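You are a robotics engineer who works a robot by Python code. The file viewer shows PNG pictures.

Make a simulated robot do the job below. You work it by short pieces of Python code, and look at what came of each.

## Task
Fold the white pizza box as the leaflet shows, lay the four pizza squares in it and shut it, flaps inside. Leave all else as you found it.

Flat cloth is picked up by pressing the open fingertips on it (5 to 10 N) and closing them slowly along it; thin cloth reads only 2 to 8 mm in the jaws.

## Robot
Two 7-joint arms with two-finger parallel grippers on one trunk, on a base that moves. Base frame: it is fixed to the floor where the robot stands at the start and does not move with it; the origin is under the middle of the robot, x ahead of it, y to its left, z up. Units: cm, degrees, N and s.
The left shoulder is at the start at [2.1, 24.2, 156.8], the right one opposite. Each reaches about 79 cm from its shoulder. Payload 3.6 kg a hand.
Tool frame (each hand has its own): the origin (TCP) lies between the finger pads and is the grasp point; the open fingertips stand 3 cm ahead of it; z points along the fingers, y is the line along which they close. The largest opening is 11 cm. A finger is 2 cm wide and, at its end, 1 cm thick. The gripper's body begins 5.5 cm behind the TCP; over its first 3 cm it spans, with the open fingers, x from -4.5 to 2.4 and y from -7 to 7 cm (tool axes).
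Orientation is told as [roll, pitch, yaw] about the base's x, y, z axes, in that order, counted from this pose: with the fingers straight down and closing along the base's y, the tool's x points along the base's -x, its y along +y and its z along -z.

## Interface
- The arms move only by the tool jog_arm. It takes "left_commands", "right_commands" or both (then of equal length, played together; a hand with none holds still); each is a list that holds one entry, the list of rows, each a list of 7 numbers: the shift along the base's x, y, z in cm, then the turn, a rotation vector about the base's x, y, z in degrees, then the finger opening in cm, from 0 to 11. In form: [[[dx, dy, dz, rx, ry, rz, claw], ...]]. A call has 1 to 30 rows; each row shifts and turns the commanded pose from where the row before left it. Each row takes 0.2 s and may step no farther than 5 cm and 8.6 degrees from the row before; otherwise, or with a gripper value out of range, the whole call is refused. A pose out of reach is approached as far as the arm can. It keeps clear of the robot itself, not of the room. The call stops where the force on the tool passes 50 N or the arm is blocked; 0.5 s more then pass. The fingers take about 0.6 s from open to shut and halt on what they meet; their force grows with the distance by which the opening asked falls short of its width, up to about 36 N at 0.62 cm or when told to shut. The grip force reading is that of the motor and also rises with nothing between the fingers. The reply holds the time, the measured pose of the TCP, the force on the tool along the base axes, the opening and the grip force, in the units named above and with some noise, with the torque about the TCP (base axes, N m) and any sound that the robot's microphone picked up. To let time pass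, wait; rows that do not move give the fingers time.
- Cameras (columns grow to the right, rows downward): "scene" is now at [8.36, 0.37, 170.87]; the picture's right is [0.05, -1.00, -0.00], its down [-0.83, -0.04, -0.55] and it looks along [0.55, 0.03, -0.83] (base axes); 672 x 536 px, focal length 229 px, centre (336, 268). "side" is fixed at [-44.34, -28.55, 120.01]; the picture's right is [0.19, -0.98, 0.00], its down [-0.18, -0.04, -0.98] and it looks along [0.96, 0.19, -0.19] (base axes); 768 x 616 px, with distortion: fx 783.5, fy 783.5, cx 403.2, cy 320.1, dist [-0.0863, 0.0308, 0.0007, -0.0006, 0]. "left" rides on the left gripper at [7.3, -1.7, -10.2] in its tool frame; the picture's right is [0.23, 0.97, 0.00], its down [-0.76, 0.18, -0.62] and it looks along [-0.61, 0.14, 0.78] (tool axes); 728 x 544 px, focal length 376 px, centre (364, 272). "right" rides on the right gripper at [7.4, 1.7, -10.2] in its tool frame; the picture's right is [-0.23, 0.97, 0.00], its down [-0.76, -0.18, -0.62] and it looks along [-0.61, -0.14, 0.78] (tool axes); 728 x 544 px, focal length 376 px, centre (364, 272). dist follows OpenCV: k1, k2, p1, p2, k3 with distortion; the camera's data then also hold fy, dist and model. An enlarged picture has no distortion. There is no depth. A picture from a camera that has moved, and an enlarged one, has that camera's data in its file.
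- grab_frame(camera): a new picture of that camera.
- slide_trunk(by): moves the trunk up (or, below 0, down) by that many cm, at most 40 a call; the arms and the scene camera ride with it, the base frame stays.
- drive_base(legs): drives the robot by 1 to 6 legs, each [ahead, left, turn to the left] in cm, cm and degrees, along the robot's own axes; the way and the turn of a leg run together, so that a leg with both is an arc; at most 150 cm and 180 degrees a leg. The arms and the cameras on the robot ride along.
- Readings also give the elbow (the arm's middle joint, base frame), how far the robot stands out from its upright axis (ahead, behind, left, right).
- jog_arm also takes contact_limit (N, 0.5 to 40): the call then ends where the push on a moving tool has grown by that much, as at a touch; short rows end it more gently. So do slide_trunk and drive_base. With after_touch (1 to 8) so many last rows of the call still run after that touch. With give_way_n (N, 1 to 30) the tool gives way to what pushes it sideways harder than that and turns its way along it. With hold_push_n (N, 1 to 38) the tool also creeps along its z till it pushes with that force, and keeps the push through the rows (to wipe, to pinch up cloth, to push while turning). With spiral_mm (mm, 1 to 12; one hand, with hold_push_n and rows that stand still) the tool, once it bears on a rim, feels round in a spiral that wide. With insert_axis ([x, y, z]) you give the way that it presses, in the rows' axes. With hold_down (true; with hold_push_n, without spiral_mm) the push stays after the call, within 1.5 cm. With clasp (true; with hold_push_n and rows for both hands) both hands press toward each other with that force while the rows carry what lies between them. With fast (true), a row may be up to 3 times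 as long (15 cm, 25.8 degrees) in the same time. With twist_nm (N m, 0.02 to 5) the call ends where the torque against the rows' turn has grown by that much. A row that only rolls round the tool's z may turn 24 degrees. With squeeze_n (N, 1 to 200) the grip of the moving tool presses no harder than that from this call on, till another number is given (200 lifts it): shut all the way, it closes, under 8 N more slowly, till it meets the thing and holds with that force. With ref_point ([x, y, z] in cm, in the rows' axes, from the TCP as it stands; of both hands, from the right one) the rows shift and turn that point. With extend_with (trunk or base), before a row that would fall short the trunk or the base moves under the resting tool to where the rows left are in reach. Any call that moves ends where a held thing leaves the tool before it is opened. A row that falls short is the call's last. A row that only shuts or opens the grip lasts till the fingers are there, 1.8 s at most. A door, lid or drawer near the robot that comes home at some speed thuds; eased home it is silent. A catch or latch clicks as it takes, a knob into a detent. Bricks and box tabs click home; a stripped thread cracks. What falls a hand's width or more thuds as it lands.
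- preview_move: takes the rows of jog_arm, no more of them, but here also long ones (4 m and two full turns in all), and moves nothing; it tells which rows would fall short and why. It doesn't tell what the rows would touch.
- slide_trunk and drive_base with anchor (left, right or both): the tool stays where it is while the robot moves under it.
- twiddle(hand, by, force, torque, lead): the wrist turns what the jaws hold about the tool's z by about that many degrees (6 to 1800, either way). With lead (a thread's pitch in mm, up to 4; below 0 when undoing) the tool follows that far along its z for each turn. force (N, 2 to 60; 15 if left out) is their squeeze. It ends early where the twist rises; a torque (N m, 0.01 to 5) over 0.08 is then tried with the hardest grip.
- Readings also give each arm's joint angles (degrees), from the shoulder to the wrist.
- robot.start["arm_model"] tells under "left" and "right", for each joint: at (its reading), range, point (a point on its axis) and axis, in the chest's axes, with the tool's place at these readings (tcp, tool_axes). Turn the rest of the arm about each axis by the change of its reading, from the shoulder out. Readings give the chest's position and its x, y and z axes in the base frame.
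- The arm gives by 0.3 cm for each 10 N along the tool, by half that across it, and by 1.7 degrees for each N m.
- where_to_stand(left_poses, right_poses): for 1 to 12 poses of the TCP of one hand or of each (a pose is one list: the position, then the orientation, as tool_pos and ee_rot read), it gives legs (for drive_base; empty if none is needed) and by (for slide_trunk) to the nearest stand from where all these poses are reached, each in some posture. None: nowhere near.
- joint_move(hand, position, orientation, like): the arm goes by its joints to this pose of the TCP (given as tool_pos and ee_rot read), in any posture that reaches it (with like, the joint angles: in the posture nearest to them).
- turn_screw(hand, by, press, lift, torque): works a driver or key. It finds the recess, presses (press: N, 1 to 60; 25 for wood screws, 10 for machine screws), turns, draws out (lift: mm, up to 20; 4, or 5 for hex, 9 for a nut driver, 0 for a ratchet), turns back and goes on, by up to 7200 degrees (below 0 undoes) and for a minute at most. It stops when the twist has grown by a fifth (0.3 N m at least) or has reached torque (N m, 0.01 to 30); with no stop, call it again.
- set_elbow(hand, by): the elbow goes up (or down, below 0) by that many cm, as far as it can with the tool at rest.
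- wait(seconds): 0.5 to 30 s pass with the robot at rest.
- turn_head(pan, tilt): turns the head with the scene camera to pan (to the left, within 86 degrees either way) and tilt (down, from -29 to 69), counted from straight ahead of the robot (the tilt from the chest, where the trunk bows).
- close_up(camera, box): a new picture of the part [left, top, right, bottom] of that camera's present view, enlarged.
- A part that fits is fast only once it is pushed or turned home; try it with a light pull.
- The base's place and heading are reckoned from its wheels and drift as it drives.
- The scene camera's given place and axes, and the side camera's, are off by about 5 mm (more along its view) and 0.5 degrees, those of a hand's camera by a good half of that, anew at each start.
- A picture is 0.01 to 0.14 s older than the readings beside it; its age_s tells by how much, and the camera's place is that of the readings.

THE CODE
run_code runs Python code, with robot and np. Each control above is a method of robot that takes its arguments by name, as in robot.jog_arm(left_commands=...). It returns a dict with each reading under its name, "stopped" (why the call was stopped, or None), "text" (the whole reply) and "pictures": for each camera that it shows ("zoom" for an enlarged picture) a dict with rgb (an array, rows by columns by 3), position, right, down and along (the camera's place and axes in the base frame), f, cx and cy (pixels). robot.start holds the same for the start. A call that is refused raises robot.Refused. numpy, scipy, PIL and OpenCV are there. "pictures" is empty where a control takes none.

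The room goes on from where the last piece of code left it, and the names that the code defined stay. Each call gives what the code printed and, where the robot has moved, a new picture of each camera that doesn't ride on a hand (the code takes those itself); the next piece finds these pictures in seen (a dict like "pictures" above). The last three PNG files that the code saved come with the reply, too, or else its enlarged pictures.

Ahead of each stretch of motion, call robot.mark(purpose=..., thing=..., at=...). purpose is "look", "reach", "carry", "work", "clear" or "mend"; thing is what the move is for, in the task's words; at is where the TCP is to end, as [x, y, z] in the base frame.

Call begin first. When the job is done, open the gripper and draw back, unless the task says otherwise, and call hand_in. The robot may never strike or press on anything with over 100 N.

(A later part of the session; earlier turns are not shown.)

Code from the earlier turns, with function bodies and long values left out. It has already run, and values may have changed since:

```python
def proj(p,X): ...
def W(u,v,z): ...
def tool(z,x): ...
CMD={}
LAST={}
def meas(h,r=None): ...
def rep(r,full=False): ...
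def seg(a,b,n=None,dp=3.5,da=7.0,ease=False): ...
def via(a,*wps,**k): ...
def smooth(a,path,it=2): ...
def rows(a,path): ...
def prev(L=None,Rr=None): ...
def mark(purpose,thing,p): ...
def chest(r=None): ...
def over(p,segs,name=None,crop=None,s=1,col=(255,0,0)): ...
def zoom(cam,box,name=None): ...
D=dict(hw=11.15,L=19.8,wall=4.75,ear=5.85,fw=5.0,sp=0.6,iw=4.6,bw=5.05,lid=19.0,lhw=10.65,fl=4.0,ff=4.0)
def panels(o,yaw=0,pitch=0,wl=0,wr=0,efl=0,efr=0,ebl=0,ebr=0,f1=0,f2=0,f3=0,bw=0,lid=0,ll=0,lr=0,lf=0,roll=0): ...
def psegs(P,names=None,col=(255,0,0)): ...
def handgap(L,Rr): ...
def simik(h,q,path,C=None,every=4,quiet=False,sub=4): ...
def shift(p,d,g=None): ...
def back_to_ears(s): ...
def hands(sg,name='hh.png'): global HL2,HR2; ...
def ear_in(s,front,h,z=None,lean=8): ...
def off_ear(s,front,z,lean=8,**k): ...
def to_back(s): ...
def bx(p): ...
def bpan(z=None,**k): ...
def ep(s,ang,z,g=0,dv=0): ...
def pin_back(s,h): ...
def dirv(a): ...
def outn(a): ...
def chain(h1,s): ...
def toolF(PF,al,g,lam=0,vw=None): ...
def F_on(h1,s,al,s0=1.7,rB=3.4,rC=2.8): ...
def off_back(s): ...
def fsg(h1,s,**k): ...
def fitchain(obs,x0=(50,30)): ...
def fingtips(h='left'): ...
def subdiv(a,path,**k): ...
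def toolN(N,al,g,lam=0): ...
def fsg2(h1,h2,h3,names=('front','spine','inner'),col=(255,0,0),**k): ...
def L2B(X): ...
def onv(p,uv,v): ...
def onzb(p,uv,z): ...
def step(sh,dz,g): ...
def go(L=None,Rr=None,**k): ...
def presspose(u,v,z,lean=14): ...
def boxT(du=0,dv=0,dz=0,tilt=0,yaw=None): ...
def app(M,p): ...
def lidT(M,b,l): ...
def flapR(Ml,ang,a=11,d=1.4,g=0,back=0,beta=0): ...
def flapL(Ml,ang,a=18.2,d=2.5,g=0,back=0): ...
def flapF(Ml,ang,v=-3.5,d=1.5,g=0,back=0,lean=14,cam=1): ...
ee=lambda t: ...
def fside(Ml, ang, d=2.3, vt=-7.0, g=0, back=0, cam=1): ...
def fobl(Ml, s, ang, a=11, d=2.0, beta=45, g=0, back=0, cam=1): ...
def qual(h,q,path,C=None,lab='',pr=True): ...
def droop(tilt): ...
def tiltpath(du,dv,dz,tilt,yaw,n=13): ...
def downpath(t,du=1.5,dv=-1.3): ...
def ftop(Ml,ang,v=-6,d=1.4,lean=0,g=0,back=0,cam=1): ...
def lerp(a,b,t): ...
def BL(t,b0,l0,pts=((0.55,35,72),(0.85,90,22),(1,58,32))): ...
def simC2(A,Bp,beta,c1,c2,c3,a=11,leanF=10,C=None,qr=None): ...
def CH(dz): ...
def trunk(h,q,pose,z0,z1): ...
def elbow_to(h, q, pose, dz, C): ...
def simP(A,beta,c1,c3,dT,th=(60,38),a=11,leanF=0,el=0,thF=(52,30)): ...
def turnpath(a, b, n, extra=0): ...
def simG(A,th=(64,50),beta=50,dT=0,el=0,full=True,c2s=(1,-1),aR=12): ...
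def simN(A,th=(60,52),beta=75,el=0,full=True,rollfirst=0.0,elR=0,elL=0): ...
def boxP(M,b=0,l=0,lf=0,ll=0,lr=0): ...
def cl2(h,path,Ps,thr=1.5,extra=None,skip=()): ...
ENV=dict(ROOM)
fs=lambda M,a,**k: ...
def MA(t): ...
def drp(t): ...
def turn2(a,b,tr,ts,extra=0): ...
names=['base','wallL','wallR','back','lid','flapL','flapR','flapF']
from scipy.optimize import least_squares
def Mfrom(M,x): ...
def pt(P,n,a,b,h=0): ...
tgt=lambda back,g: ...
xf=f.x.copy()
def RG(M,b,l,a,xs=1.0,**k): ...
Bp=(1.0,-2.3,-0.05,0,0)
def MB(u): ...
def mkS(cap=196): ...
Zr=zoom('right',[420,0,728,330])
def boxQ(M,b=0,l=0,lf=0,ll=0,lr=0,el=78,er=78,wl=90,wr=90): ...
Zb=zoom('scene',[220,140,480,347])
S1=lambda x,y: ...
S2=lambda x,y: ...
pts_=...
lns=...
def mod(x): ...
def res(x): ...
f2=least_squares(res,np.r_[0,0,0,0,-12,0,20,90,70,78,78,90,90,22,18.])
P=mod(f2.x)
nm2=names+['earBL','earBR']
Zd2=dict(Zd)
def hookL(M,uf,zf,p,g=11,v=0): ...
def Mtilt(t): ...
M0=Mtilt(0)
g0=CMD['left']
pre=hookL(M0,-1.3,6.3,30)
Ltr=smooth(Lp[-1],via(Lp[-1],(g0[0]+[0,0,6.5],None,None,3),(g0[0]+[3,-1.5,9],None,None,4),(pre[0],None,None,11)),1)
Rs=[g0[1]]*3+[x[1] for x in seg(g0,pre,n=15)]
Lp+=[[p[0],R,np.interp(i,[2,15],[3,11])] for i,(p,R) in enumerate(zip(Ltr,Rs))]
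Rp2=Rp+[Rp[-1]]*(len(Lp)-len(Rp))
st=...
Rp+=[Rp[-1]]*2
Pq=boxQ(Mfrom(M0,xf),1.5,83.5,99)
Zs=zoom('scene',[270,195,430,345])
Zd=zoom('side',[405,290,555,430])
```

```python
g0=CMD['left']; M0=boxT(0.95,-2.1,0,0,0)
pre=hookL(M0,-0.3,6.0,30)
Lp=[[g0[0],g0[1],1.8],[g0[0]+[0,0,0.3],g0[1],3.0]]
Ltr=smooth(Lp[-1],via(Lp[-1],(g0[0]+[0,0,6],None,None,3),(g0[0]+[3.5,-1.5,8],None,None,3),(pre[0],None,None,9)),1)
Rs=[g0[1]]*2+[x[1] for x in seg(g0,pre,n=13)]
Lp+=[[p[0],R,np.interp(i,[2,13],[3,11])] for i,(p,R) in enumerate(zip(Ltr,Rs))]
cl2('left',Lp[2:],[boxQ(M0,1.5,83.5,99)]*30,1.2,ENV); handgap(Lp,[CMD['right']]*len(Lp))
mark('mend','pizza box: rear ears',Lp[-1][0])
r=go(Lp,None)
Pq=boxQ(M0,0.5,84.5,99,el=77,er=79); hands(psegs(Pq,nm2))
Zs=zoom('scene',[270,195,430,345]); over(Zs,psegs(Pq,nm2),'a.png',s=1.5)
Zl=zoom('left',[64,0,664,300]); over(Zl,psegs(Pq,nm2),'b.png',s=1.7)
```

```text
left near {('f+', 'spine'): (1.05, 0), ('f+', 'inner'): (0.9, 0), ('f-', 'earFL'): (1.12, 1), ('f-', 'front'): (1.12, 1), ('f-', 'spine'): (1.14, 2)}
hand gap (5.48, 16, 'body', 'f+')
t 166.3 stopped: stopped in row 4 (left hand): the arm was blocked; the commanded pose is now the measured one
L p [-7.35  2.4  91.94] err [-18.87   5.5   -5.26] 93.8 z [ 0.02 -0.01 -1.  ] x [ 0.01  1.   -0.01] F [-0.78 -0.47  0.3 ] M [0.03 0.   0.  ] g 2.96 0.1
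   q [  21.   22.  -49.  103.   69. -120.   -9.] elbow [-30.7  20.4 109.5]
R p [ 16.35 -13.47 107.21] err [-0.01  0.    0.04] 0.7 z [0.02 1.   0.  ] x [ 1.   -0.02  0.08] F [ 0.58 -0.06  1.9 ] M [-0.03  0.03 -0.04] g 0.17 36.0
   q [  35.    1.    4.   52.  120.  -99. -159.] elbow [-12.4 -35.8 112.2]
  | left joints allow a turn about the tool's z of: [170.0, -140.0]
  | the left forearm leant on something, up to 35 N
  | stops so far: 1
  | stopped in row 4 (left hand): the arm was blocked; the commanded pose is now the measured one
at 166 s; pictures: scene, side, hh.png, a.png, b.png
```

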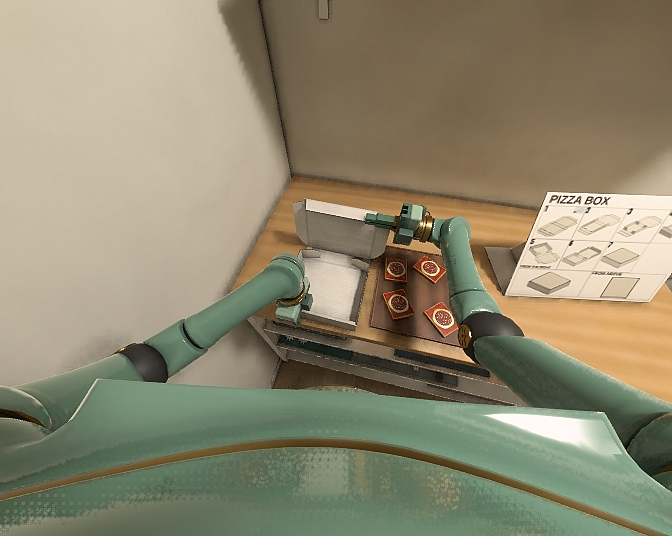

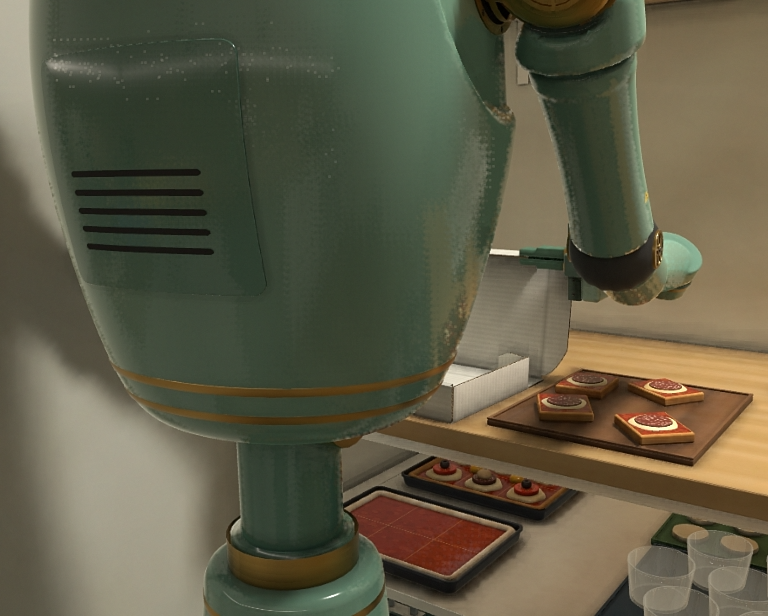

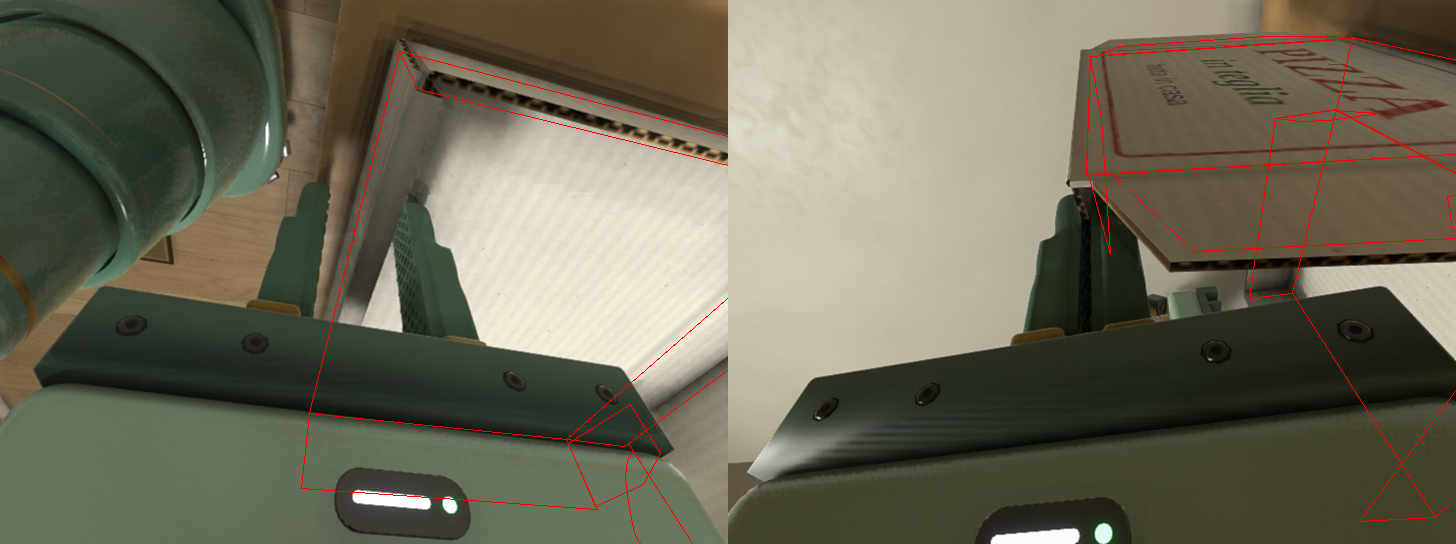

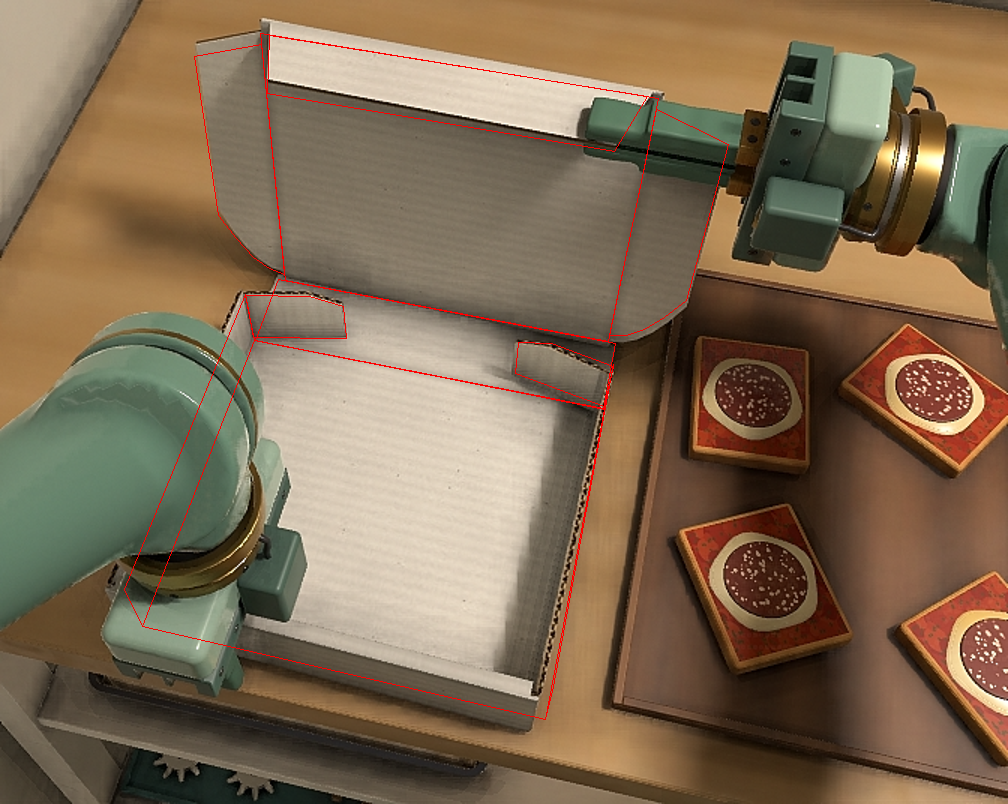

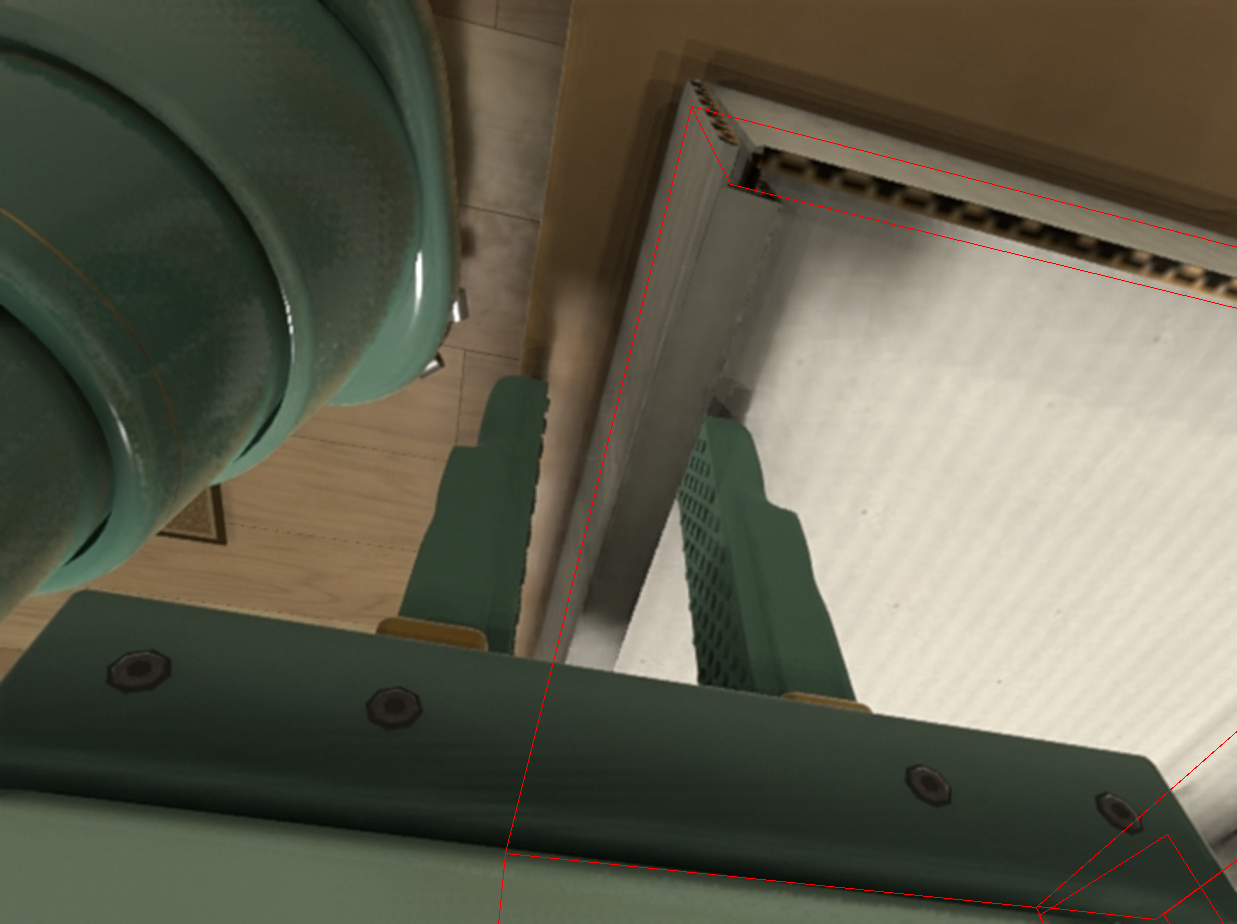

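```python
g0=CMD['left']; M0=boxT(0.85,-2.05,0,0,0); pre=hookL(M0,-0.3,6.0,30)
Ltr=smooth(g0,via(g0,(g0[0]+[0,0,5.4],None,None,3),(g0[0]+[3.5,-1.5,7.2],None,None,3),(pre[0],None,None,9)),1)
Rs=[g0[1]]*2+[x[1] for x in seg(g0,pre,n=13)]
Lp=[[p[0],R,np.interp(i,[2,13],[3,11])] for i,(p,R) in enumerate(zip(Ltr,Rs))]
cl2('left',Lp,[boxQ(M0,1.5,83.5,99)]*30,0.9,ENV)
q0=np.array(LAST['left_joint angles'])
for dz in (0,-1,-2):
    q=elbow_to('left',q0,g0,dz,chest()); print(dz,q.round()); o=simik('left',q,Lp,quiet=True); print('  elbow v',[round(e[1],1) for _,e in o])
    ql=qual('left',q,Lp)
    hk=via(pre,hookL(M0,2.2,5,30),hookL(M0,2.2,2.5,28),hookL(M0,-1.8,0.15,12)); ql=qual('left',ql,hk,lab='hook')
    ql=qual('left',ql,[hookL(M0,-1.8,.15,p) for p in range(12,41,4)],lab='pitch')
prev(Lp,None)
```

```text
left near {('f+', 'inner'): (0.85, 0)}
0 [  21.   22.  -49.  103.   69. -120.   -9.]
  elbow v [np.float64(20.6), np.float64(20.9), np.float64(21.1), np.float64(20.7), np.float64(20.0), np.float64(19.3), np.float64(18.3), np.float64(17.3), np.float64(16.3), np.float64(15.3), np.float64(14.2), np.float64(13.1), np.float64(12.0), np.float64(10.7), np.float64(9.5)]
 l 15 min [  22   -1  -49   80   28 -130   -5] max [ 29  23 -37 112  78 -90  54] end [ 29  -1 -37  80  28 -90  54] bend 75 103 reach 49.6 elb [-24   9 110] vmax 21 zmin 109
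hook l 5 min [ 33  -7 -39  56  27 -94  50] max [ 37  -3 -34  71  37 -80  52] end [ 37  -7 -34  56  37 -94  50] bend 67 78 reach 55.6 elb [-20   7 113] vmax 9 zmin 112
pitch l 8 min [ 22  -7 -44  56  11 -94  50] max [ 37   4 -34  79  37 -67  57] end [ 22   4 -44  79  11 -67  57] bend 57 78 reach 55.6 elb [-28  11 108] vmax 11 zmin 108
-1 [  18.   19.  -45.  103.   67. -122.  -11.]
  elbow v [np.float64(19.1), np.float64(19.2), np.float64(19.3), np.float64(18.8), np.float64(18.1), np.float64(17.2), np.float64(16.3), np.float64(15.5), np.float64(14.5), np.float64(13.6), np.float64(12.6), np.float64(11.6), np.float64(10.5), np.float64(9.4), np.float64(8.3)]
 l 15 min [  19   -3  -44   80   26 -134   -7] max [ 27  19 -34 112  77 -90  51] end [ 27  -3 -34  80  26 -90  51] bend 75 105 reach 49.6 elb [-24   8 110] vmax 19 zmin 108
hook l 5 min [ 32  -9 -35  56  25 -94  48] max [ 36  -5 -30  71  34 -80  49] end [ 36  -9 -30  56  34 -94  48] bend 67 78 reach 55.6 elb [-20   6 113] vmax 8 zmin 111
pitch l 8 min [ 20  -9 -41  56  10 -94  48] max [ 36   2 -30  79  34 -67  54] end [ 20   2 -41  79  10 -67  54] bend 56 78 reach 55.6 elb [-28  10 108] vmax 10 zmin 108
-2 [  15.   15.  -40.  103.   64. -126.  -14.]
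  elbow v [np.float64(16.9), np.float64(16.7), np.float64(16.4), np.float64(15.8), np.float64(15.0), np.float64(14.2), np.float64(13.5), np.float64(12.8), np.float64(12.1), np.float64(11.3), np.float64(10.5), np.float64(9.6), np.float64(8.7), np.float64(7.7), np.float64(6.7)]
 l 15 min [  15   -6  -39   80   22 -140  -10] max [ 25  15 -29 112  74 -90  47] end [ 25  -6 -29  80  22 -90  47] bend 75 108 reach 49.6 elb [-25   7 110] vmax 17 zmin 107
hook l 5 min [ 30 -11 -31  56  21 -94  45] max [ 34  -7 -25  71  29 -80  46] end [ 34 -11 -25  56  29 -94  45] bend 67 78 reach 55.6 elb [-21   5 113] vmax 7 zmin 111
pitch l 8 min [ 18 -11 -37  56   8 -94  45] max [ 34   0 -25  79  29 -66  50] end [ 18   0 -37  79   8 -66  50] bend 56 78 reach 55.6 elb [-29   9 108] vmax 9 zmin 108
preview: 15 every row is in reach
at 166 s; pictures: scene, side
```

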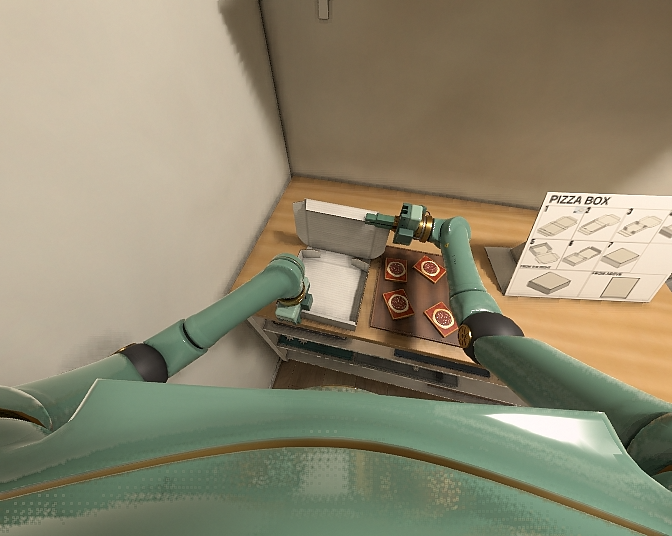

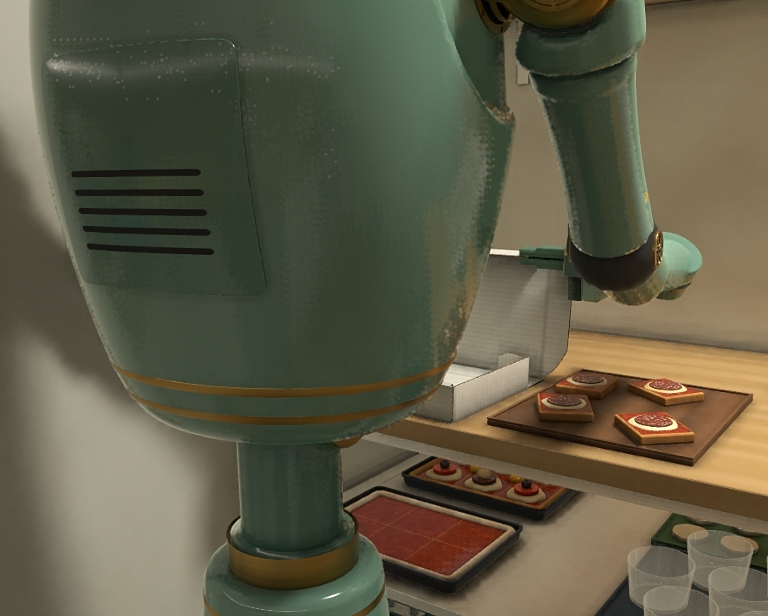

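```python
Ltr=smooth(g0,via(g0,(g0[0]+[0.1,-5.0,5.2],None,None,3),(g0[0]+[3.8,-5.5,7.0],None,None,3),(pre[0],None,None,9)),1)
Ltr[0][0]=g0[0]+[0.05,-2.2,1.2]; Ltr[1][0]=g0[0]+[0.1,-3.9,3.2]; Ltr[2][0]=g0[0]+[0.4,-4.9,5.2]
Lp=[[p[0],R,np.interp(i,[2,13],[3,11])] for i,(p,R) in enumerate(zip(Ltr,Rs))]
cl2('left',Lp,[boxQ(M0,1.5,83.5,99)]*30,0.9,ENV); handgap(Lp,[CMD['right']]*len(Lp))
o=simik('left',q0,Lp,quiet=True); ev=[round(float(e[1]),1) for _,e in o]; print(ev); qual('left',q0,Lp)
if max(ev)<20.3:
    mark('mend','pizza box: rear ears',Lp[-1][0])
    r=go(Lp,None)
    Pq=boxQ(M0,0.5,84.5,99,el=77,er=79); hands(psegs(Pq,nm2))
    Zs=zoom('scene',[270,195,430,345]); over(Zs,psegs(Pq,nm2),'a.png',s=1.5)
    Zl=zoom('left',[64,0,664,300]); over(Zl,psegs(Pq,nm2),'b.png',s=1.7)
```

```text
left near {('f+', 'inner'): (0.89, 0)}
hand gap (5.57, 14, 'body', 'f+')
[19.0, 17.9, 17.3, 17.0, 16.5, 16.0, 15.5, 14.9, 14.4, 13.7, 13.0, 12.2, 11.4, 10.5, 9.5]
 l 15 min [  22   -1  -51   80   28 -134   -4] max [ 29  19 -37 109  76 -90  54] end [ 29  -1 -37  80  28 -90  54] bend 75 105 reach 49.6 elb [-24   9 110] vmax 19 zmin 109
t 169.9 stopped: None
L p [11.3  -2.91 97.14] err [-0.11  0.14 -0.06] 0.2 z [ 0.5  -0.   -0.87] x [-0.87 -0.   -0.5 ] F [ 0.58 -0.06  0.3 ] M [ 0.   -0.01  0.02] g 10.96 0.1
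   q [ 28.  -1. -36.  81.  28. -91.  54.] elbow [-23.8   9.5 110.2]
R p [ 16.35 -13.47 107.2 ] err [-0.01  0.    0.03] 0.7 z [ 0.02  1.   -0.  ] x [ 1.   -0.02  0.08] F [0.68 0.43 0.5 ] M [ 0.02 -0.05 -0.05] g 0.17 36.2
   q [  35.    1.    4.   53.  120.  -99. -158.] elbow [-12.4 -35.8 112.2]
  | left joints allow a turn about the tool's z of: [290.0, -40.0]
  | stops so far: 1
at 170 s; pictures: scene, side, hh.png, a.png, b.png
```

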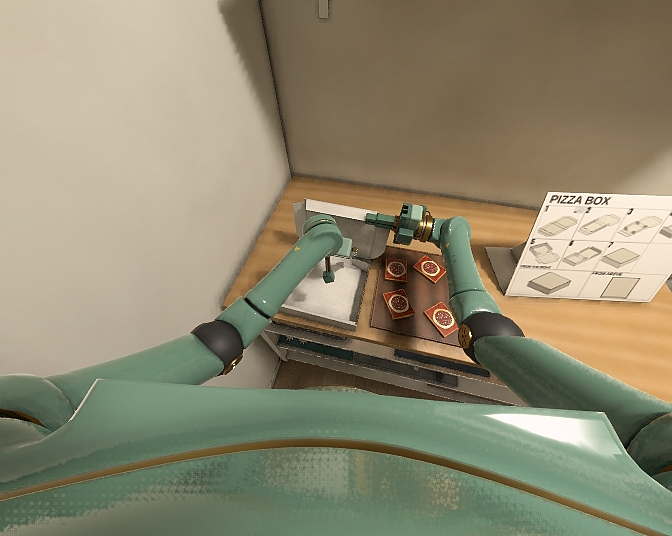

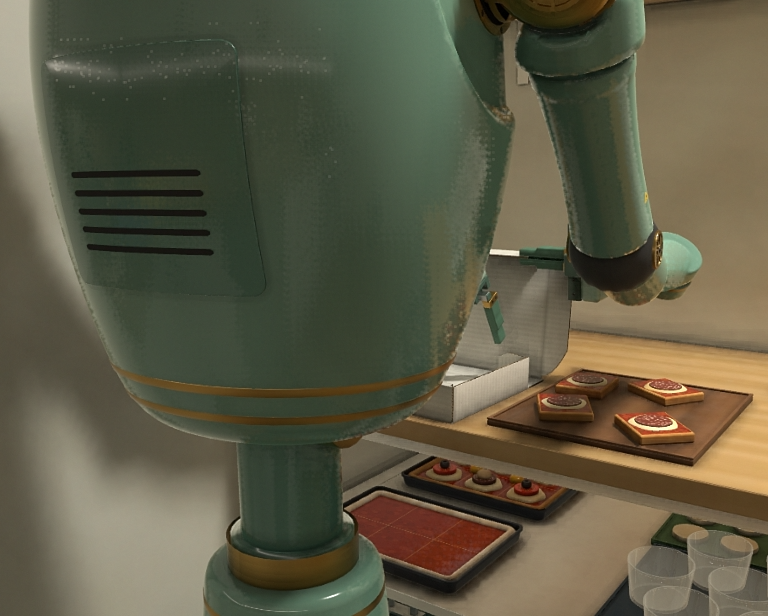

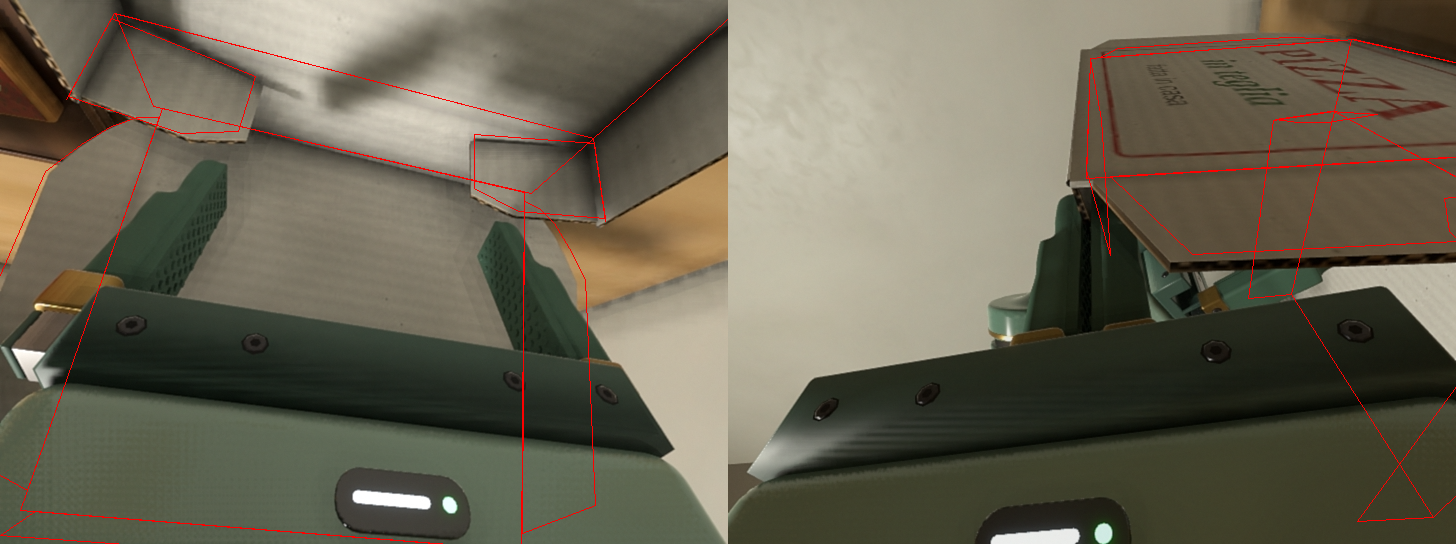

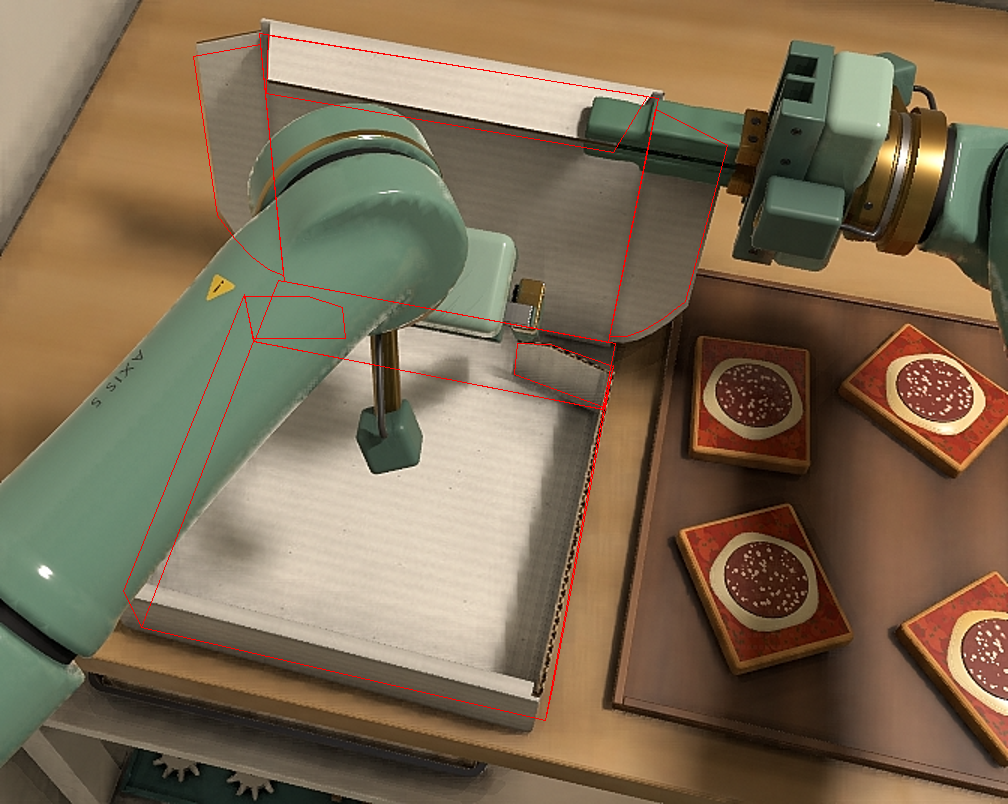

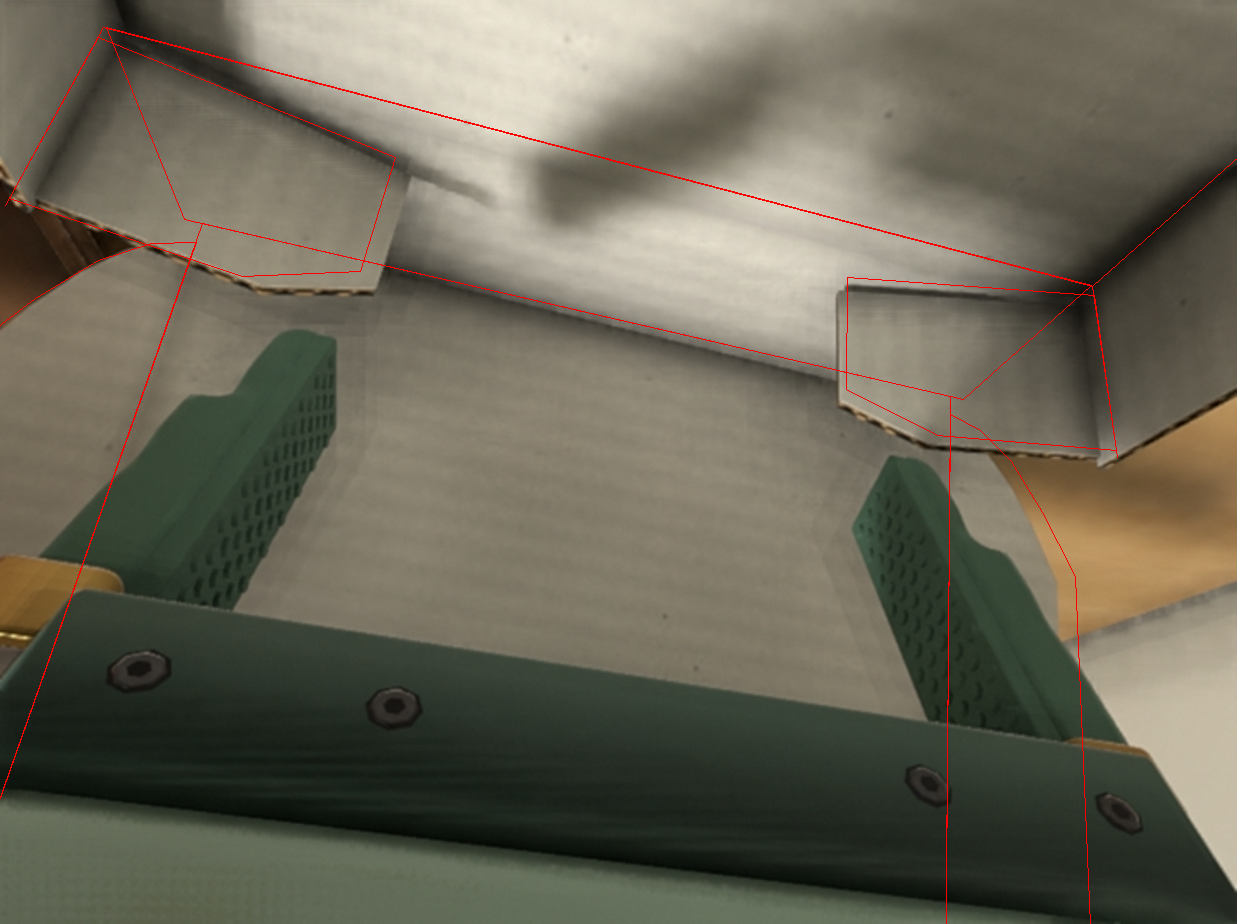

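```python
S3=lambda x,y:np.array([x,y])/1.7
Zl0=Zl
def mod3(x): return boxQ(boxT(x[0],x[1],x[2],0,x[3]),0.5,84.5,99,0,0,x[4],x[5],x[6],x[7])
def res(x):
    P=mod3(x); e=x[8]; o=[]
    for n,a,b,px in (('earBR',e,-.3,(411,177)),('earBR',e,-3.55,(376,293)),('earBR',e-2,-4.58,(258,291)),('wallR',19.8,-4.75,(20,205)),('earBL',e,.3,(840,291)),('earBL',e,3.55,(840,405)),('earBL',e-2,4.58,(930,447)),('wallL',19.8,4.75,(1107,465))):
        o+=list((proj(Zl0,W(*pt(P,n,a,b)))-S3(*px))/2)
    for n,a,b,px in (('wallL',0,4.75,(137,585)),('wallR',0,-4.75,(535,700))):
        o+=list((proj(Zs,W(*pt(P,n,a,b)))-np.array(px)/1.5)/3)
    return np.r_[o,x[2]/0.08,(x[6:8]-90)/2]
f3=least_squares(res,[0.85,-2.05,0,0,77,79,90,90,5.85]); print(f3.x.round(2),f3.fun.round(1))
P=mod3(f3.x); e=f3.x[8]
print(pt(P,'earBL',e,3.55),pt(P,'earBR',e,-3.55),pt(P,'base',19.8,0))
```

```text
[ 1.01 -1.48 -0.02 -0.96 72.84 74.94 91.21 89.83  5.96] [-1.   0.3 -0.6 -0.7  0.6 -0.2 -0.1  0.4  0.6  0.9 -0.5 -1.  -1.1 -0.6  1.2  0.1 -4.3 -0.4  1.4 -3.  -0.3  0.6 -0.1]
[14.36  2.54 91.51] [13.97 -8.24 91.64] [12.51 -2.81 88.08]
at 170 s; pictures: none, as the robot has not moved
```

```python
M0=boxT(1.01,-1.52,0,0,-0.96); eL=np.array([-0.1,0.12,-0.06])
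HL=lambda *a,**k: shift(hookL(M0,*a,**k),-eL)
Lp=via(CMD['left'],tuple(HL(1.6,5.5,30))+(2,),tuple(HL(2.5,4.6,30))+(1,),tuple(HL(2.5,3.0,29))+(2,),tuple(HL(1.7,2.0,26))+(1,),tuple(HL(0,1.2,19))+(3,),tuple(HL(-1.8,0.55,12))+(4,))
Lp+=[Lp[-1]]
Rd=shift(CMD['right'],[0,0,-0.2]); Rp=seg(CMD['right'],Rd,n=2)+[Rd]*(len(Lp)-2)
cl2('left',Lp,[boxQ(M0,0.5,84.5,99,el=73,er=75)]*30,1.3,ENV,skip=('base','table')); handgap(Lp,Rp); qual('left',LAST['left_joint angles'],Lp)
mark('mend','pizza box: hook both rear ears forward',Lp[-1][0])
r=go(Lp,Rp)
Pq=boxQ(M0,0.5,84.5,99,el=118,er=118); hands(psegs(Pq,nm2))
Zl=zoom('left',[0,0,728,400]); over(Zl,psegs(Pq,['base','earBL','earBR']),'b.png',s=1.6)
```

```text
left near {('f-', 'earBR'): (-0.15, 5), ('f+', 'earBL'): (-0.15, 8), ('f+', 'lid'): (0.89, 4), ('f-', 'lid'): (0.89, 4), ('f+', 'back'): (0.81, 13), ('f-', 'back'): (0.81, 13)}
hand gap (3.52, 13, 'wrist', 'f-')
 l 14 min [ 30  -7 -38  57  27 -95  49] max [ 37  -2 -33  77  37 -79  53] end [ 37  -7 -33  57  37 -95  49] bend 67 79 reach 55.6 elb [-20   7 113] vmax 9 zmin 111
t 172.8 stopped: None
L p [11.28 -2.93 92.55] err [0.12 0.02 0.7 ] 0.5 z [ 0.21 -0.01 -0.98] x [-0.98  0.02 -0.21] F [ 1.82  1.06 18.  ] M [ 0.07  0.18 -0.02] g 10.96 0.0
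   q [ 37.  -8. -32.  58.  37. -96.  49.] elbow [-20.1   7.  113.2]
R p [ 16.04 -13.42 107.06] err [-0.33  0.06  0.09] 0.8 z [ 0.01  1.   -0.  ] x [ 1.   -0.01  0.09] F [0.01 0.22 3.  ] M [ 0.01 -0.02 -0.05] g 0.17 35.4
   q [  35.    1.    4.   52.  120.  -99. -159.] elbow [-12.3 -36.  112.2]
  | left joints allow a turn about the tool's z of: [240.0, -60.0]
  | right joints allow a turn about the tool's z of: [350.0, -10.0]
  | stops so far: 1
at 173 s; pictures: scene, side, hh.png, b.png
```

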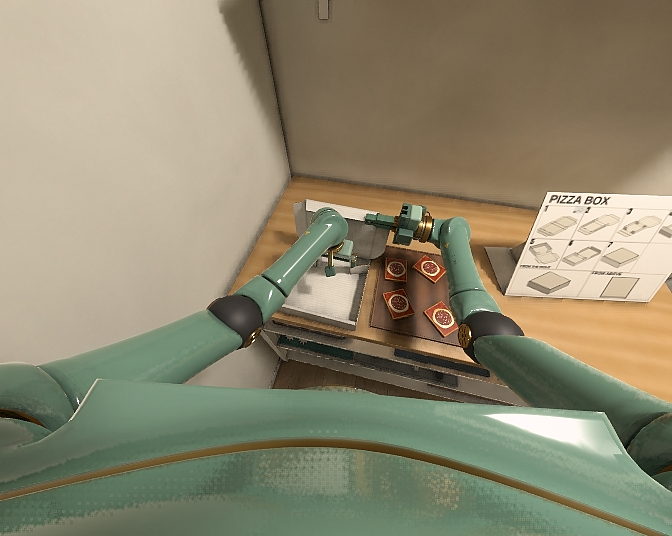

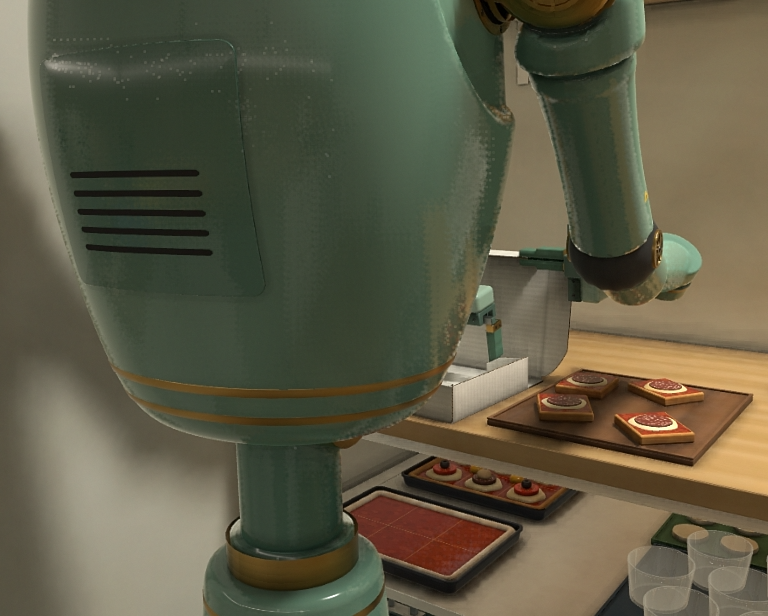

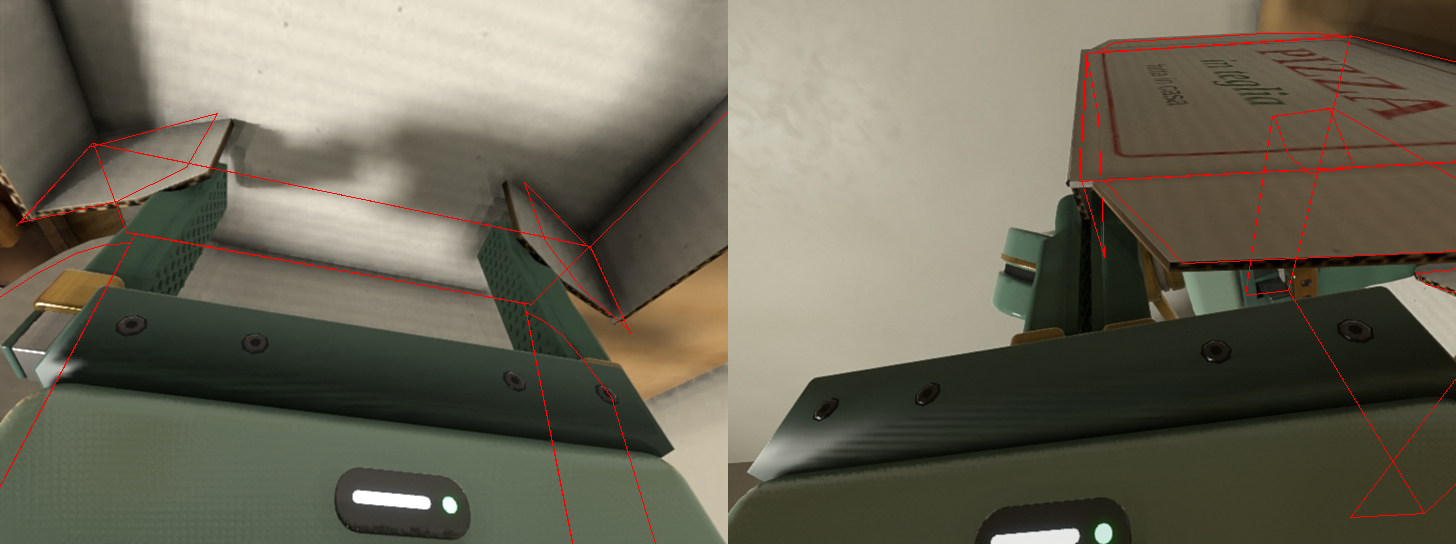

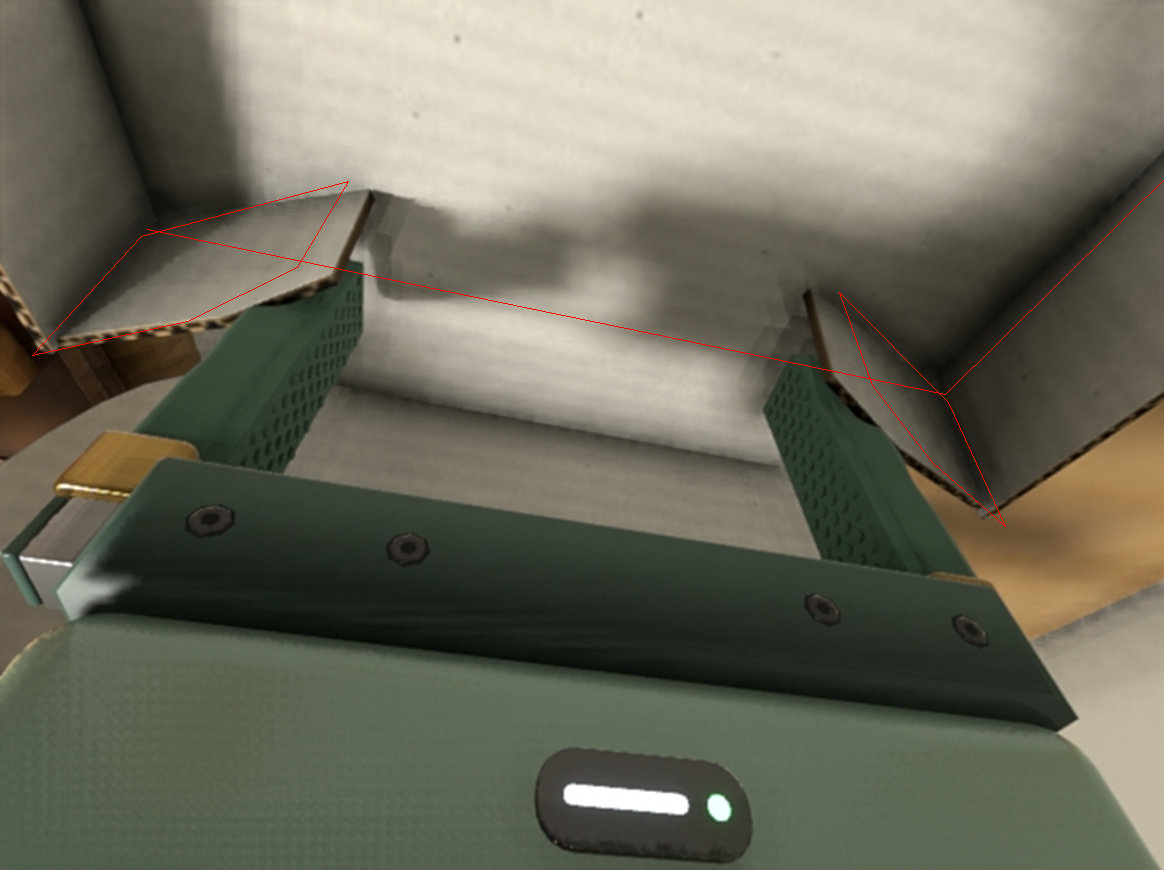

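```python
R0=CMD['right']; Rp=seg(R0,shift(R0,[-0.3,0,3.85]),n=9); Rp+=[Rp[-1]]*2
L0=CMD['left']; Lp=seg(L0,shift(L0,[0.05,0,0.2]),n=2); Lp+=[Lp[-1]]*9
mark('work','pizza box: raise the back wall',Rp[-1][0])
r=go(Lp,Rp,contact_limit=14)
Pq=boxQ(M0,49,32,103,el=112,er=112); hands(psegs(Pq,nm2))
Zd=zoom('side',[440,240,620,410]); Zd['cx']-=7; Zd['cy']-=6; over(Zd,psegs(Pq,['wallR','back','lid','earBR']),'b.png',s=1.2)
```

```text
t 175.2 stopped: None
Traceback (most recent call last):
  File "code11", line 58, in go
    rep(r); return r
    ~~~^^^
  File "code11", line 15, in rep
    p,R=meas(h,r)
        ~~~~^^^^^
  File "code11", line 6, in meas
    return B(np.array(r[h+'_tool_pos'])), Mw().T@eul2R(r[h+'_ee_rot'])
                                                 ~~~~~^^^^^^^^^^^^^^^^
  File "code11", line 2, in eul2R
    def eul2R(e): return Rot.from_euler('xyz',e,degrees=True).as_matrix()@R0
                         ~~~~~~~~~~~~~~~~~~~~~~~~~~~~~~~~~~~~~~~~~~~~~~~~^~~
ValueError: setting an array element with a sequence. The requested array has an inhomogeneous shape after 1 dimensions. The detected shape was (3,) + inhomogeneous part.
at 175 s; pictures: scene, side
```

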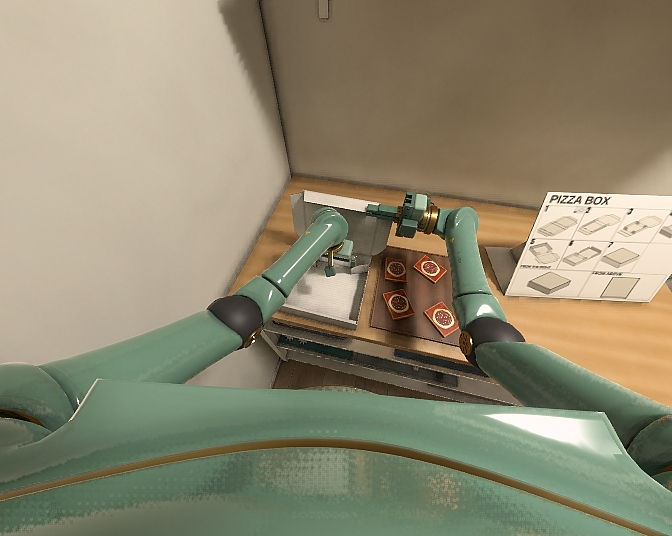

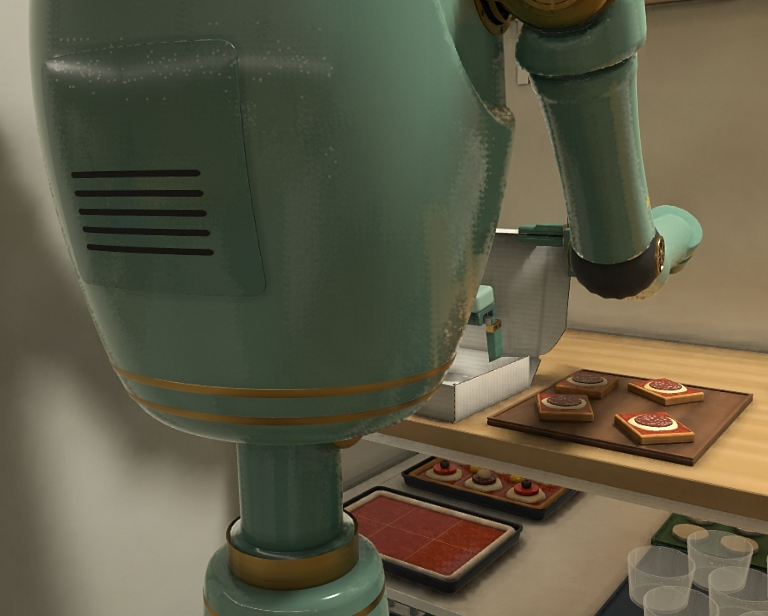

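```python
R0=np.diag([-1.,1,-1])
print(CMD['right'][0],Rp[-1][0],CMD['left'][0],Lp[-1][0])
rep(LAST)
Pq=boxQ(M0,49,32,103,el=112,er=112); hands(psegs(Pq,nm2))
Zd=zoom('side',[440,240,620,410]); Zd['cx']-=7; Zd['cy']-=6; over(Zd,psegs(Pq,['wallR','back','lid','earBR']),'b.png',s=1.2)
Zs=zoom('scene',[275,180,425,300]); over(Zs,psegs(Pq,nm2),'a.png',s=1.4)
```

```text
[ 16.06 -13.48 110.82] [ 16.06 -13.48 110.82] [11.21 -2.95 92.05] [11.21 -2.95 92.05]
t 175.2 stopped: None
L p [11.3  -2.92 92.55] err [0.09 0.03 0.5 ] 0.4 z [ 0.21 -0.   -0.98] x [-0.98  0.02 -0.21] F [ 0.62 -1.59 11.6 ] M [0.2  0.12 0.01] g 10.94 0.1
   q [ 37.  -8. -32.  58.  38. -97.  49.] elbow [-20.1   6.9 112.9]
R p [ 15.85 -13.35 110.62] err [-0.21  0.12 -0.2 ] 0.5 z [ 0.01  1.   -0.  ] x [ 1.   -0.01  0.07] F [-1.82  3.23 -9.3 ] M [-0.1   0.33  0.04] g 0.17 35.6
   q [  33.    2.    2.   63.  120.  -98. -150.] elbow [-13.3 -36.4 111.6]
  | left joints allow a turn about the tool's z of: [240.0, -60.0]
  | right joints allow a turn about the tool's z of: [350.0, -20.0]
  | stops so far: 1
at 175 s; pictures: hh.png, b.png, a.png
```

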